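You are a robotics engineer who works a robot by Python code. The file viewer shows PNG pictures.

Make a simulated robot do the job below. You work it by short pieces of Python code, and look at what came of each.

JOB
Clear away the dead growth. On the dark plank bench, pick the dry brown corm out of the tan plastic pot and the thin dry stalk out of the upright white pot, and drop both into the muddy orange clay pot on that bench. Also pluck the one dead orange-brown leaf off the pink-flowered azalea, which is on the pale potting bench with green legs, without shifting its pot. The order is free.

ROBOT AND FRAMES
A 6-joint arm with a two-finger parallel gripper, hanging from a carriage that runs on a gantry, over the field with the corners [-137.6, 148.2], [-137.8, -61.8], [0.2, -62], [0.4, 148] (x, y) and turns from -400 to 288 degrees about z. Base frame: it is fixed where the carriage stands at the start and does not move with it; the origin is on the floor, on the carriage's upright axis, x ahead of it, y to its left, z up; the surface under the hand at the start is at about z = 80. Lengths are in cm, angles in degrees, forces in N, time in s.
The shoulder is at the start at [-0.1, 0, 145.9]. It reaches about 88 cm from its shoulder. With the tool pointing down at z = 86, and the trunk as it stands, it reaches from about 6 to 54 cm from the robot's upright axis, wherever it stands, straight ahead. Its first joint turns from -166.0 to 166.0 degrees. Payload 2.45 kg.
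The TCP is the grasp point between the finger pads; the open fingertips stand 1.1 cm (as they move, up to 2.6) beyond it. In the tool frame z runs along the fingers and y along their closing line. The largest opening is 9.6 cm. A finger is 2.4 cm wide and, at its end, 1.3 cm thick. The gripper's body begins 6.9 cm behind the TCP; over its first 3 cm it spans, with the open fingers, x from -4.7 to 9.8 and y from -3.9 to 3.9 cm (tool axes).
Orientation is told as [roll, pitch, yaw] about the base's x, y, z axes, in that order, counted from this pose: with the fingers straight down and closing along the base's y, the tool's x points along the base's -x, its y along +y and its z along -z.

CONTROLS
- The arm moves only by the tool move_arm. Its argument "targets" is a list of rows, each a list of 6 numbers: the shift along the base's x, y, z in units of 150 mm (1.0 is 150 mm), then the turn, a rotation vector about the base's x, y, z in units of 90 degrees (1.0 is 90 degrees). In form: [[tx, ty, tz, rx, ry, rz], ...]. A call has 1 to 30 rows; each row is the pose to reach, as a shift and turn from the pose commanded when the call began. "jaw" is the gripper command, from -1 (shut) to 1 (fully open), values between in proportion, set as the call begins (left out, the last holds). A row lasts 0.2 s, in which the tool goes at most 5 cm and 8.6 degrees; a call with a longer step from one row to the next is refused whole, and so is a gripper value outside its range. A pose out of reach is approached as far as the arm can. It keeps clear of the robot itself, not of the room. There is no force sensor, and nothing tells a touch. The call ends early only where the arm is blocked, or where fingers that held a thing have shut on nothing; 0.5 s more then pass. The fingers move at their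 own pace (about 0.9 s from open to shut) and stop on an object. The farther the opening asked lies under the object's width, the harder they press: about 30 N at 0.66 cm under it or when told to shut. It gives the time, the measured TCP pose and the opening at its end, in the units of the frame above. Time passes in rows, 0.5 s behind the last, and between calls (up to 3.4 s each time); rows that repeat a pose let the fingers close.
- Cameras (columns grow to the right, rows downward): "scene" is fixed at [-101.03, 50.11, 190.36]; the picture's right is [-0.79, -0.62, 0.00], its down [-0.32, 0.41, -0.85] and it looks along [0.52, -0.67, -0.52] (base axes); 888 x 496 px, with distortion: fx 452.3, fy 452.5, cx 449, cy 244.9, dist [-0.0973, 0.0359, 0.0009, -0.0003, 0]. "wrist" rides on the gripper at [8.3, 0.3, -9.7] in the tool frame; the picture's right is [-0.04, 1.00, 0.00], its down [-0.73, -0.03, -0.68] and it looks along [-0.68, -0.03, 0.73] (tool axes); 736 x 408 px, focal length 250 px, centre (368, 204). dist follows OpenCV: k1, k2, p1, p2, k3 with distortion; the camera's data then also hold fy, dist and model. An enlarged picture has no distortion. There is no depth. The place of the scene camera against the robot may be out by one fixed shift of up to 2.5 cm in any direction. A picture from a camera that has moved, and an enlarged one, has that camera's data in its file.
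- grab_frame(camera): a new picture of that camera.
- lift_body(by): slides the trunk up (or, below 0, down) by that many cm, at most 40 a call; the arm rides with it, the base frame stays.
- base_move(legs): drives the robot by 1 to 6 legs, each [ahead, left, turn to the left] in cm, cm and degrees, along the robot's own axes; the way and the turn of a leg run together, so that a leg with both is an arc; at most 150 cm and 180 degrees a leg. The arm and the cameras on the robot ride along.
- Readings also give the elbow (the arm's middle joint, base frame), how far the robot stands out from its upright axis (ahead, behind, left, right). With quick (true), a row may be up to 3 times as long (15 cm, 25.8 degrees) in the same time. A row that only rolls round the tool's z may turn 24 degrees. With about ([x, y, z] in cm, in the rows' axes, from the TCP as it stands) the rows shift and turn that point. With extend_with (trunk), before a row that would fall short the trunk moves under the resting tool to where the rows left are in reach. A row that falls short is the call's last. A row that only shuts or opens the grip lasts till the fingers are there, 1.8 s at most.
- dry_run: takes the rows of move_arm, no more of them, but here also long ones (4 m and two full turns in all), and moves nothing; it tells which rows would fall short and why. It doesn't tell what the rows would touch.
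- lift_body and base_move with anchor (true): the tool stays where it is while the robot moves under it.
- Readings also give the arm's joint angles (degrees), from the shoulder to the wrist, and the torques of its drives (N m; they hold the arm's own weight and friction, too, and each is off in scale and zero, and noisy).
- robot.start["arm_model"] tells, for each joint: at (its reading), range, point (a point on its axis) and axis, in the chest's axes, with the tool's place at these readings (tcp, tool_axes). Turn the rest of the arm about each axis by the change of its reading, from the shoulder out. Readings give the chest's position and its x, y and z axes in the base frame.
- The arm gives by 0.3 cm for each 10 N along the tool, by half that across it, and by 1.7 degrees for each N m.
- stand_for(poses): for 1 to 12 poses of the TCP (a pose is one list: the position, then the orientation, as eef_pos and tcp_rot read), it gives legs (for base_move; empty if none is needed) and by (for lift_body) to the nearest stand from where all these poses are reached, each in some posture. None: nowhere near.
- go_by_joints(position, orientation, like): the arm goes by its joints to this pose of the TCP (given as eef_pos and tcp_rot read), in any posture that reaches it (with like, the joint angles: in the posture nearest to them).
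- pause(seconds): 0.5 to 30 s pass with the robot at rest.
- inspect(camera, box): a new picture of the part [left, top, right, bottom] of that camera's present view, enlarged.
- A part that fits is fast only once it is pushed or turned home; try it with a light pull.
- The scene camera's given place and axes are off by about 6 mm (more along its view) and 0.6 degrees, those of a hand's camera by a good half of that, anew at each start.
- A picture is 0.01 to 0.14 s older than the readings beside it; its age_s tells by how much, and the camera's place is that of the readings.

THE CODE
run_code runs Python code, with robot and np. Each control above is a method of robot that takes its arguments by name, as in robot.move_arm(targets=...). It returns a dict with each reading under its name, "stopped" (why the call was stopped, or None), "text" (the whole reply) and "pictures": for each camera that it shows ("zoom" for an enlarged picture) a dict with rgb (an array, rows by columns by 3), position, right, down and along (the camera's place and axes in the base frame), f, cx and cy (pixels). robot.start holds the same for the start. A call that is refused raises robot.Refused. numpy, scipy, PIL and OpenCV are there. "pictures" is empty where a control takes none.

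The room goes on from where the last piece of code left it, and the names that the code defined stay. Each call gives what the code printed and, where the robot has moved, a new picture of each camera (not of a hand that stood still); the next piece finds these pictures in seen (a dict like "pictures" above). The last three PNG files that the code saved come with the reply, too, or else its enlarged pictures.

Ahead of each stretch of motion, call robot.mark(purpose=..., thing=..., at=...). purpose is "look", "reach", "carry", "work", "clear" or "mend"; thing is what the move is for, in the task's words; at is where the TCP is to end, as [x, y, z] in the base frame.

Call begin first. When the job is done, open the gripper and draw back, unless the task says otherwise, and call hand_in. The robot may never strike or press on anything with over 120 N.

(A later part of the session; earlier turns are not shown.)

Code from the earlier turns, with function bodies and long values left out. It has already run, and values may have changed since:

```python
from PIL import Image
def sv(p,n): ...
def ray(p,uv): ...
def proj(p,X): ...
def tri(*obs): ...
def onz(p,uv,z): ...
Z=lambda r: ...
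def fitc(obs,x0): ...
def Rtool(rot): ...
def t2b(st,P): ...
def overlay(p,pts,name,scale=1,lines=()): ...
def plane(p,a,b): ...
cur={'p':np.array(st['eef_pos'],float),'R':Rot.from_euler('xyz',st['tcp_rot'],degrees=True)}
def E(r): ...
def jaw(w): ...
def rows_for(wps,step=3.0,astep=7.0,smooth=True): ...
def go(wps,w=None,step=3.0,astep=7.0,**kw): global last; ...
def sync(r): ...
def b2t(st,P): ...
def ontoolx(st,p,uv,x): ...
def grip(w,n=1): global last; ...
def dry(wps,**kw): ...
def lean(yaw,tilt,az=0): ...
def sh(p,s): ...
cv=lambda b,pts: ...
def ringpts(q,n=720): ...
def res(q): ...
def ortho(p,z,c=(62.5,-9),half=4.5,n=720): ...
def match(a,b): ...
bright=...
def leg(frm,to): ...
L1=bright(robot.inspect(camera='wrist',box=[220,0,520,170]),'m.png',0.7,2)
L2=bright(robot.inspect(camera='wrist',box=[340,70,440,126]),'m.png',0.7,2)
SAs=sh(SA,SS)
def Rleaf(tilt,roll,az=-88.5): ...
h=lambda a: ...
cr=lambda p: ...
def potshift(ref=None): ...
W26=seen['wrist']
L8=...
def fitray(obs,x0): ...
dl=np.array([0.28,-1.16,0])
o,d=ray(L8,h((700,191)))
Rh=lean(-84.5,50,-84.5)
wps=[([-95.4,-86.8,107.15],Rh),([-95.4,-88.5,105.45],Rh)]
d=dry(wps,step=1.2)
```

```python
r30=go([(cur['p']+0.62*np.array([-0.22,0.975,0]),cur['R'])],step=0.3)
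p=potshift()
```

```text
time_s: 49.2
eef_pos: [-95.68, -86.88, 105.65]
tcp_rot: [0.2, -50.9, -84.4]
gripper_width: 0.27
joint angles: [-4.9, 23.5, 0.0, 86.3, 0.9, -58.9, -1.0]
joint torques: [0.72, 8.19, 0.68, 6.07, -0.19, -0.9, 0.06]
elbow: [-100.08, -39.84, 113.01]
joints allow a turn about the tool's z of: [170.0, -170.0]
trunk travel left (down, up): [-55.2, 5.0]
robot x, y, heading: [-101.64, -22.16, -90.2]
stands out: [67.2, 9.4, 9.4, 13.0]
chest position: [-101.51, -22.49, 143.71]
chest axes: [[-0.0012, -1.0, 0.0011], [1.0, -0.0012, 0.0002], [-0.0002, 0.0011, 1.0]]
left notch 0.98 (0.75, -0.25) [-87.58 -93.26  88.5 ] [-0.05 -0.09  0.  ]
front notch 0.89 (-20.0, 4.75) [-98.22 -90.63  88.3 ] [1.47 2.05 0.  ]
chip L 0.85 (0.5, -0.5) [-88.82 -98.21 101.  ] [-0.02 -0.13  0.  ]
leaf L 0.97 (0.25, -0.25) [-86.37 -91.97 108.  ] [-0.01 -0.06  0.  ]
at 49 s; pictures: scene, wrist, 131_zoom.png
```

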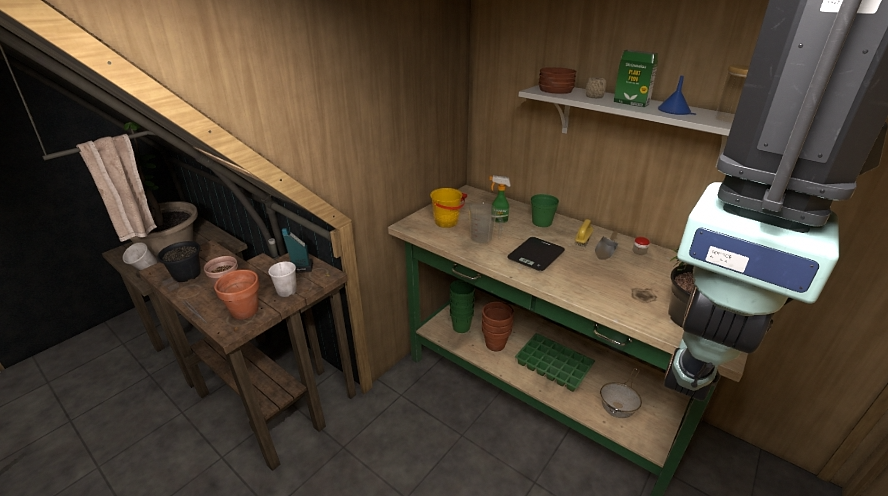

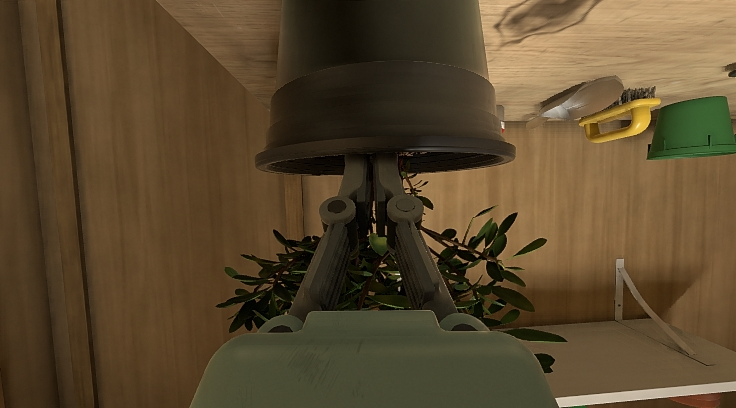

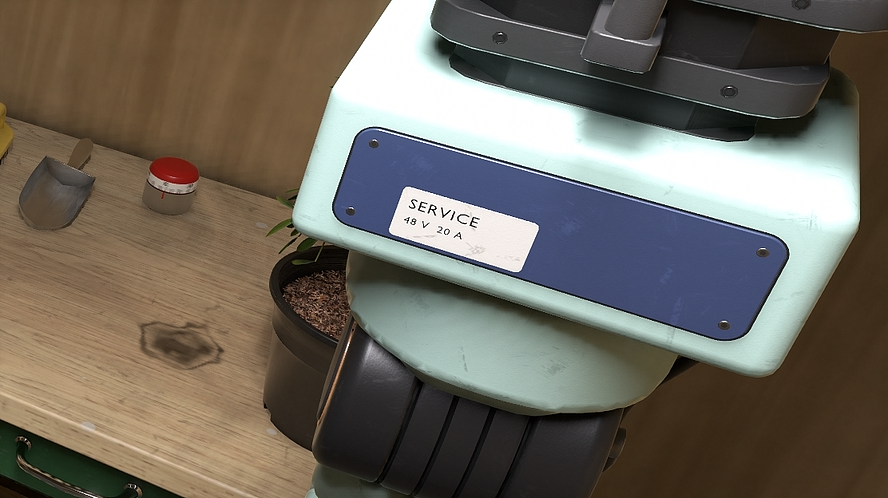

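```python
robot.mark(purpose='clear',thing='azalea pot',at=[-99,-69.4,107])
p0=cur['p'].copy()
wps=[(p0+[0,-0.1,1.4],cur['R']),(p0+[0,2.2,3.0],cur['R']),(p0+[-0.5,6,3.0],lean(-85,46,-85)),([-99,-69.4,107],lean(-87,20,-87))]
d=dry(wps,step=1.5)
if 'every row' in d['text']:
    r31=go(wps,step=1.5)
    if not r31['stopped'] and r31['gripper_width']>0.15 and r31['eef_pos'][1]>-71:
        robot.mark(purpose='carry',thing='dead orange-brown leaf',at=[43,-7.1,93])
        b=r31['robot x, y, heading'];mid=[-57,-12,-45];end=[-4,-9.8,0]
        r32=robot.base_move(legs=[leg(b,mid),leg(mid,end)]);print(r32['text']);sync(r32)
        p=potshift();sv(p,'az.png')
        L10=bright(robot.inspect(camera='wrist',box=[180,0,560,220]),'m.png',0.6,1)
        S10=bright(robot.inspect(camera='scene',box=[180,210,330,325]),'s.png',0.8,1)
```

```text
every row is in reach
time_s: 52.5
eef_pos: [-98.95, -69.47, 106.89]
tcp_rot: [0.2, -20.2, -86.9]
gripper_width: 0.27
joint angles: [-3.1, 16.9, 0.0, 113.3, 0.2, -110.0, 0.1]
joint torques: [-0.18, 10.95, 0.67, 8.37, 0.1, 0.78, -0.03]
elbow: [-100.93, -36.37, 111.03]
joints allow a turn about the tool's z of: [170.0, -170.0]
trunk travel left (down, up): [-55.2, 5.0]
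robot x, y, heading: [-101.64, -22.15, -90.2]
stands out: [49.0, 9.4, 9.4, 13.0]
chest position: [-101.52, -22.42, 143.7]
chest axes: [[-0.0012, -1.0, 0.0], [1.0, -0.0012, 0.0], [0.0, 0.0, 1.0]]
time_s: 57.9
eef_pos: [42.97, -7.25, 107.08]
tcp_rot: [0.2, -20.1, 2.8]
gripper_width: 0.27
joint angles: [-3.1, 16.8, 0.0, 113.3, 0.2, -110.0, 0.1]
joint torques: [1.1, 10.06, 0.68, 8.41, 0.11, 0.7, -0.01]
elbow: [9.75, -8.85, 111.03]
trunk travel left (down, up): [-55.2, 5.0]
robot x, y, heading: [-3.73, -9.65, -0.4]
stands out: [49.0, 9.4, 9.4, 13.0]
chest position: [-3.92, -9.62, 143.77]
chest axes: [[1.0, -0.0045, 0.0004], [0.0045, 1.0, 0.0002], [-0.0004, -0.0002, 1.0]]
left notch 0.99 (0.75, 0.0) [-87.58 -93.26  88.5 ] [-0.06 -0.05  0.  ]
front notch 0.99 (1.0, 0.0) [-98.22 -90.63  88.3 ] [-0.08 -0.06  0.  ]
chip L 0.8 (0.75, 0.0) [-88.82 -98.21 101.  ] [-0.06 -0.05  0.  ]
chip F 0.85 (1.0, 0.0) [-92.47 -94.2  101.  ] [-0.08 -0.06  0.  ]
soil R 0.83 (0.75, -0.5) [-100.95  -98.48  101.  ] [-0.04 -0.14  0.  ]
leaf L 0.98 (0.5, 0.0) [-86.37 -91.97 108.  ] [-0.04 -0.03  0.  ]
leaf R 0.95 (1.25, 0.25) [-106.05  -94.73  112.  ] [-0.1  -0.03  0.  ]
flower 0.9 (0.5, -0.25) [ -93.47 -102.44  130.  ] [-0.03 -0.09  0.  ]
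at 58 s; pictures: scene, wrist, az.png, m.png, s.png
```

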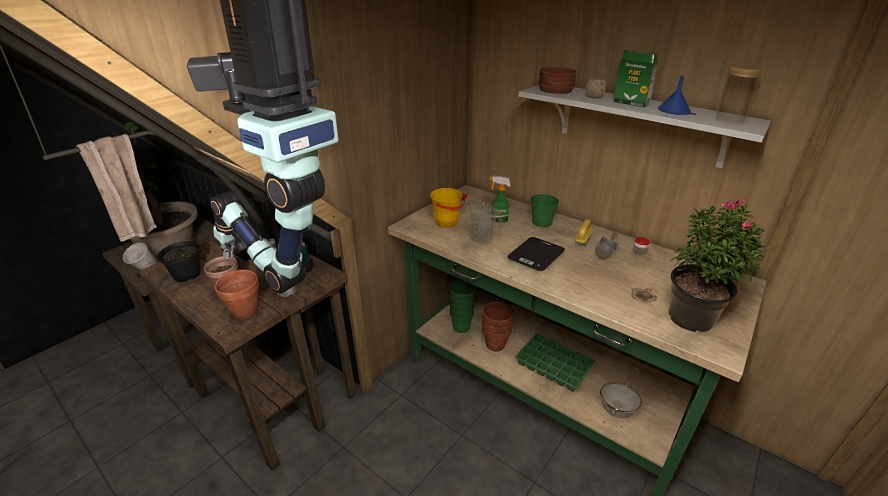

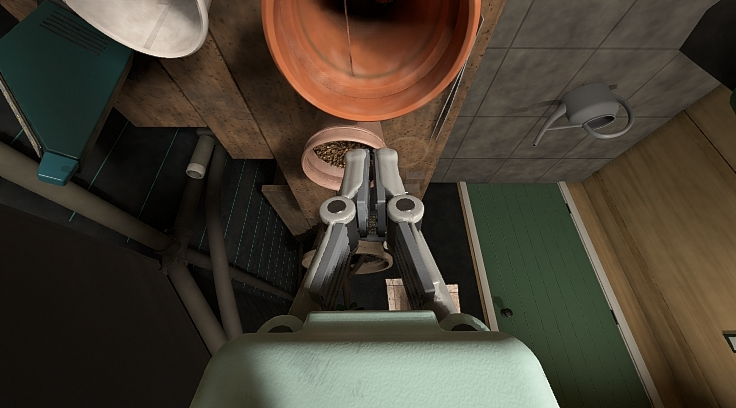

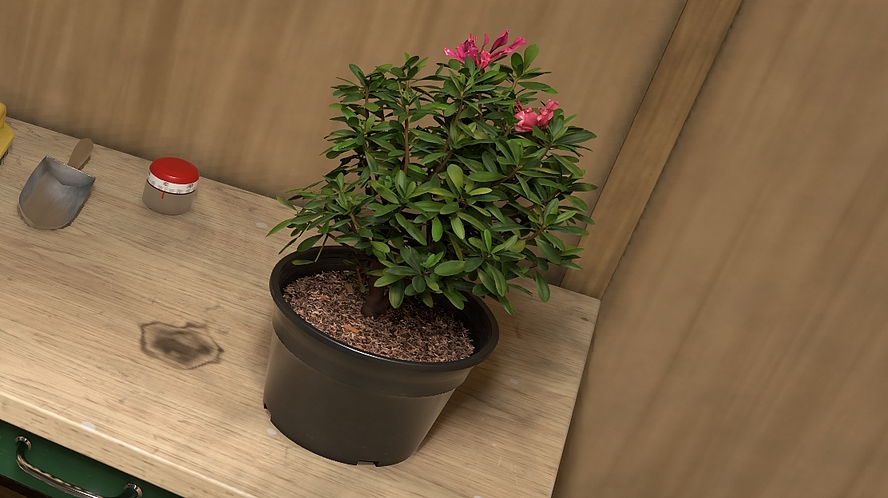

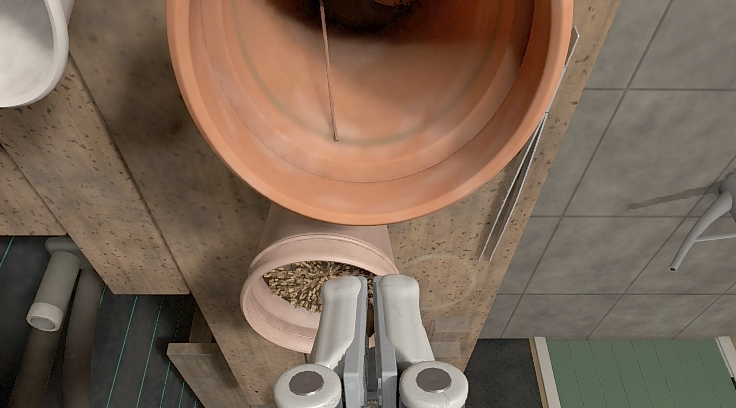

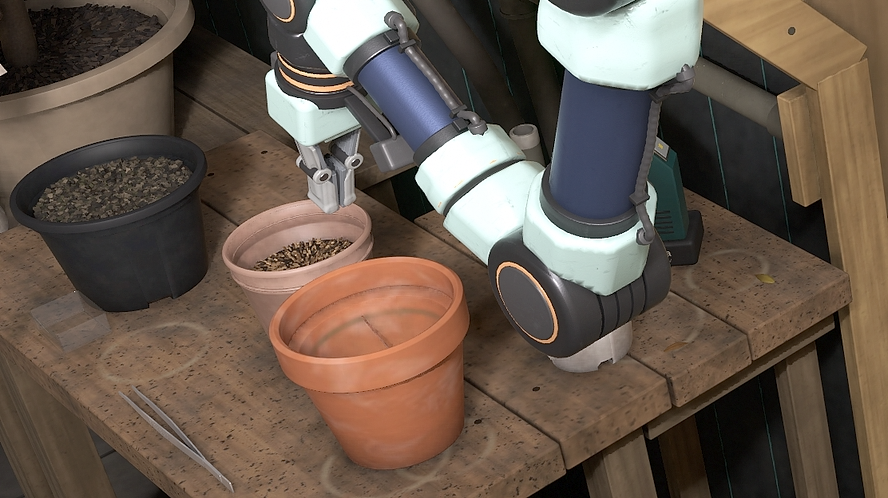

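```python
robot.mark(purpose='carry',thing='dead orange-brown leaf',at=[42.3,-7.3,93.5])
wps=[([42.3,-7.3,93.5],lean(2.8,5,2.8))];d=dry(wps)
if 'every row' in d['text']:
    r33=go(wps)
    if not r33['stopped']:
        robot.mark(purpose='clear',thing='dead orange-brown leaf',at=[42.3,-7.3,93.5])
        r34=grip(5.0)
        L11=bright(robot.inspect(camera='wrist',box=[220,10,520,240]),'m.png',0.45,2)
```

```text
every row is in reach
time_s: 59.6
eef_pos: [42.42, -7.26, 93.46]
tcp_rot: [0.2, -5.2, 2.8]
gripper_width: 0.27
joint angles: [-3.0, 17.5, 0.0, 87.6, 0.2, -100.0, 0.0]
joint torques: [-0.7, 10.83, 0.92, 8.94, -0.03, 0.3, 0.06]
elbow: [10.23, -8.87, 110.77]
joints allow a turn about the tool's z of: [170.0, -170.0]
trunk travel left (down, up): [-55.2, 5.0]
robot x, y, heading: [-3.77, -9.67, -0.4]
stands out: [50.4, 9.4, 9.4, 13.0]
chest position: [-3.96, -9.57, 143.81]
chest axes: [[1.0, -0.0051, 0.0], [0.0051, 1.0, 0.0], [0.0, 0.0, 1.0]]
time_s: 60.3
eef_pos: [42.41, -7.24, 93.45]
tcp_rot: [0.2, -5.2, 2.8]
gripper_width: 4.97
joint angles: [-3.0, 17.5, 0.0, 87.7, 0.2, -99.9, 0.0]
joint torques: [0.54, 10.94, 0.96, 8.66, 0.1, 0.36, 0.01]
elbow: [10.23, -8.87, 110.77]
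joints allow a turn about the tool's z of: [170.0, -170.0]
trunk travel left (down, up): [-55.2, 5.0]
robot x, y, heading: [-3.77, -9.67, -0.4]
stands out: [50.4, 9.4, 9.4, 13.0]
chest position: [-3.96, -9.57, 143.81]
chest axes: [[1.0, -0.0051, 0.0], [0.0051, 1.0, 0.0], [0.0, 0.0, 1.0]]
at 61 s; pictures: scene, wrist, m.png
```

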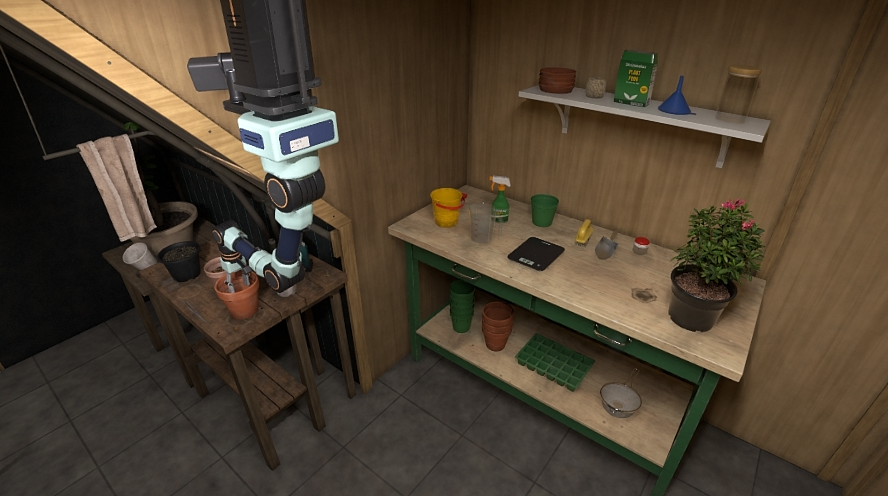

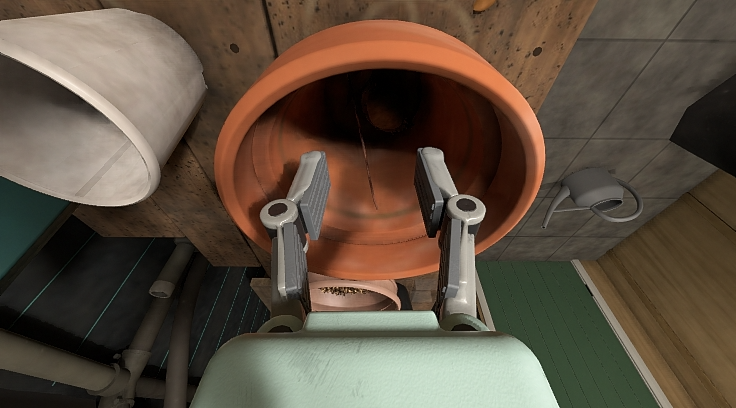

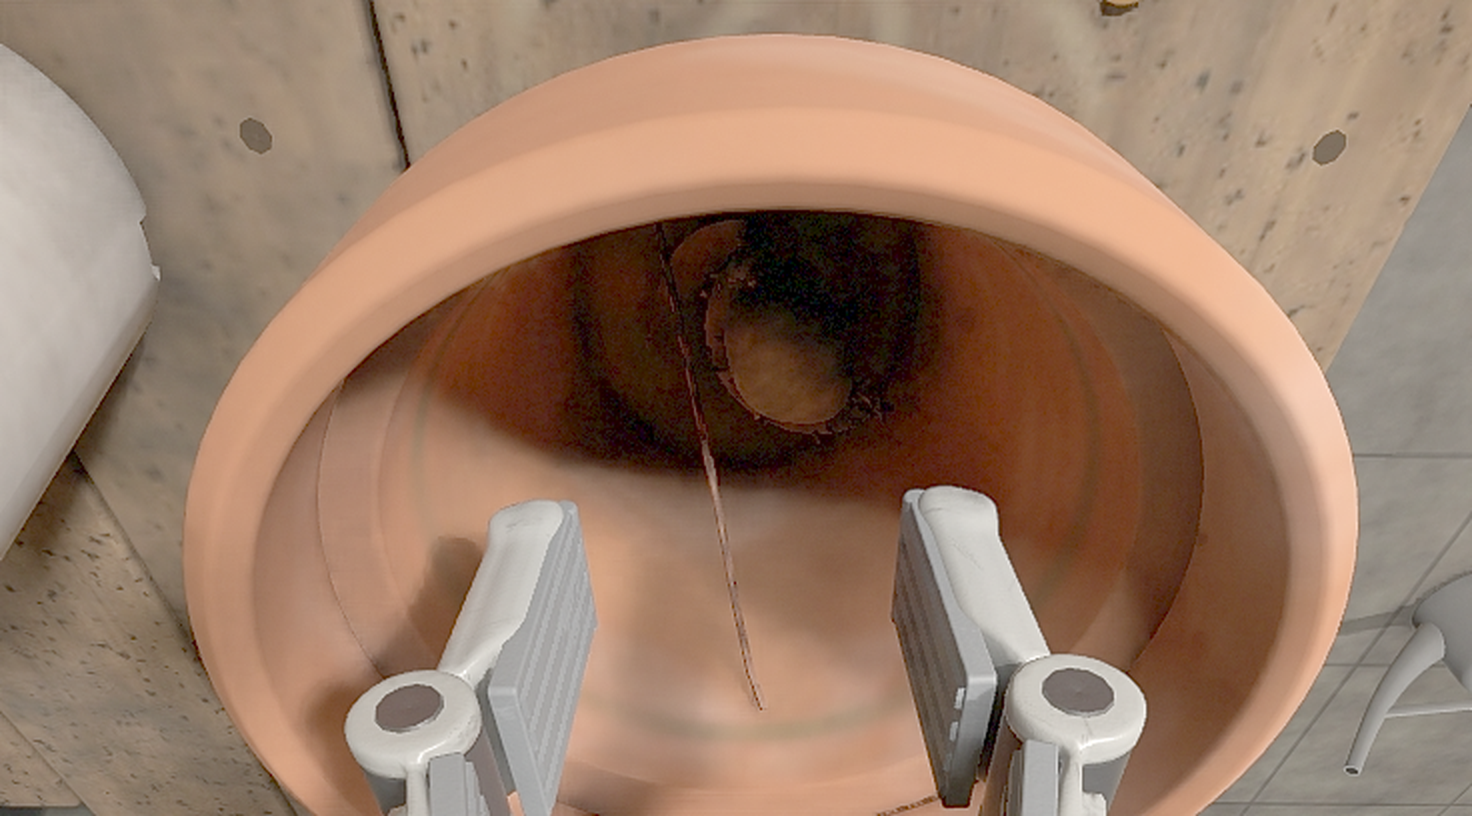

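```python
robot.mark(purpose='clear',thing='muddy orange clay pot',at=[41,-7.3,110])
r35=go([([42.6,-7.3,100],lean(2.8,9,2.8))])
L12=bright(robot.inspect(camera='wrist',box=[260,0,480,140]),'m.png',0.45,1)
wps=[([41,-7.3,110],lean(2.8,28,2.8))];d=dry(wps)
if 'every row' in d['text']: r36=go(wps,w=9.6)
S11=bright(robot.inspect(camera='scene',box=[150,210,350,330]),'s.png',1,1)
S12=bright(robot.inspect(camera='scene',box=[660,230,780,300]),'az.png',1,1)
```

```text
time_s: 61.9
eef_pos: [42.54, -7.24, 99.96]
tcp_rot: [0.0, -9.0, 2.8]
gripper_width: 4.97
joint angles: [-3.2, 18.1, 0.0, 99.0, 0.0, -108.3, 0.2]
joint torques: [0.42, 11.78, 0.75, 7.43, 0.08, 0.43, 0.09]
elbow: [10.49, -8.97, 111.05]
joints allow a turn about the tool's z of: [170.0, -170.0]
trunk travel left (down, up): [-55.2, 5.0]
robot x, y, heading: [-3.77, -9.67, -0.4]
stands out: [50.0, 9.4, 9.4, 13.0]
chest position: [-3.96, -9.57, 143.81]
chest axes: [[1.0, -0.0051, 0.0], [0.0051, 1.0, 0.0], [0.0, 0.0, 1.0]]
every row is in reach
time_s: 63.3
eef_pos: [41.0, -7.28, 109.92]
tcp_rot: [-0.2, -28.0, 2.8]
gripper_width: 9.6
joint angles: [-3.3, 12.1, 0.0, 124.3, -0.2, -108.3, 0.2]
joint torques: [0.5, 9.04, 0.55, 7.54, -0.06, 1.07, -0.01]
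elbow: [6.98, -9.1, 110.19]
joints allow a turn about the tool's z of: [170.0, -170.0]
trunk travel left (down, up): [-55.2, 5.0]
robot x, y, heading: [-3.76, -9.67, -0.4]
stands out: [46.8, 9.4, 9.4, 13.0]
chest position: [-3.95, -9.57, 143.81]
chest axes: [[1.0, -0.0051, 0.0], [0.0051, 1.0, 0.0], [0.0, 0.0, 1.0]]
at 63 s; pictures: scene, wrist, m.png, s.png, az.png
```

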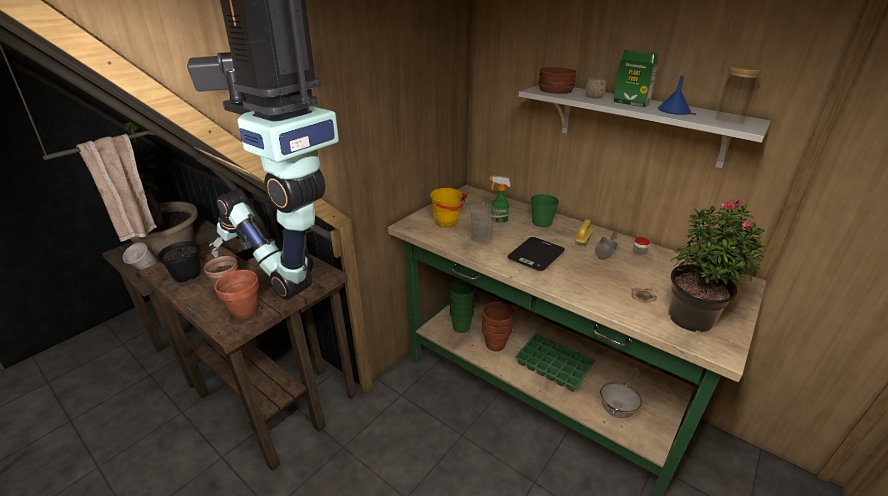

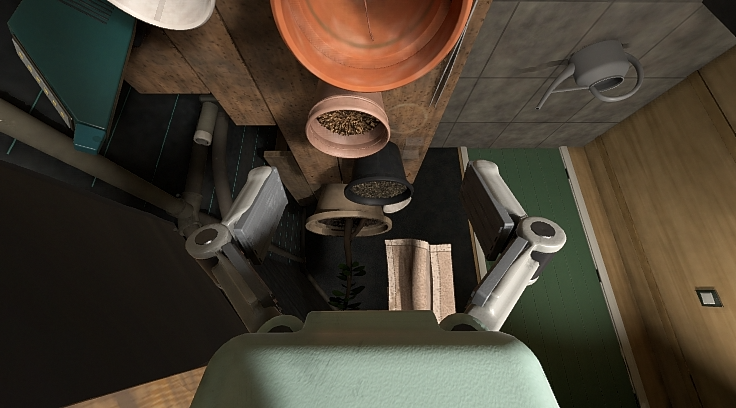

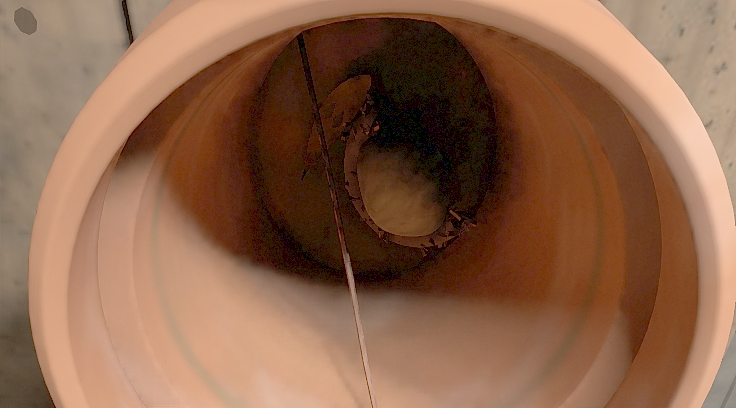

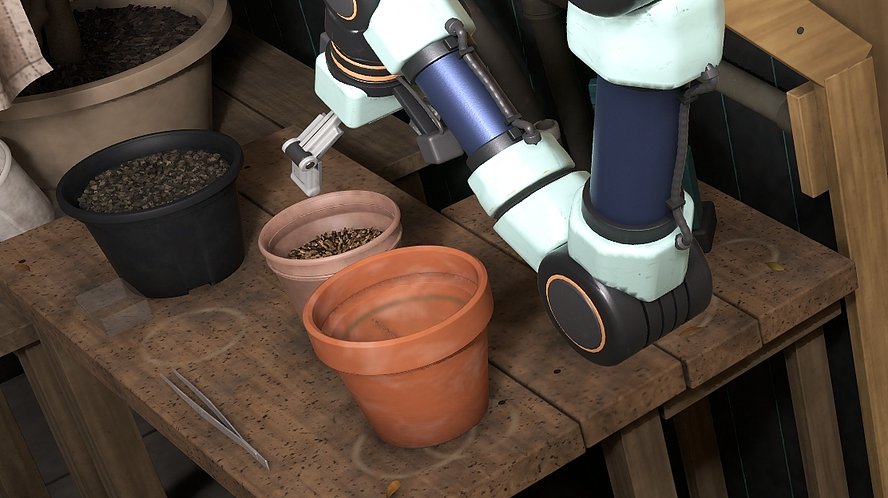

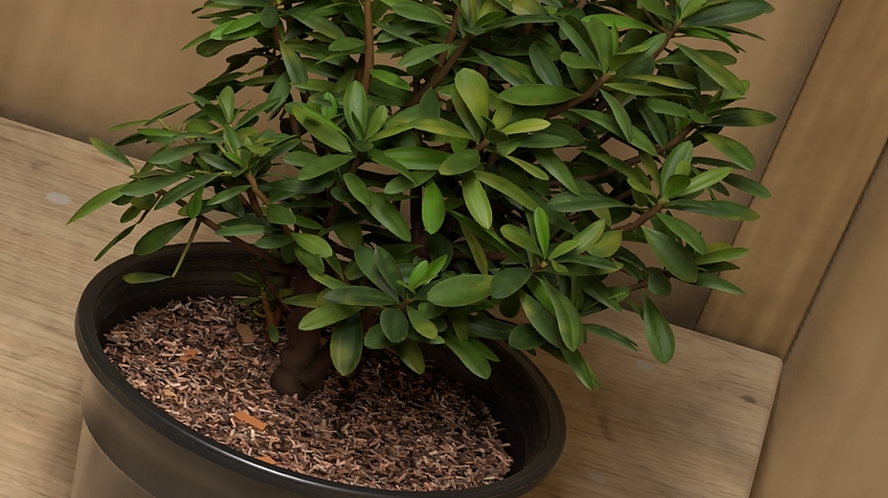

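Request:
hand_in()

```text
Handed in.
```

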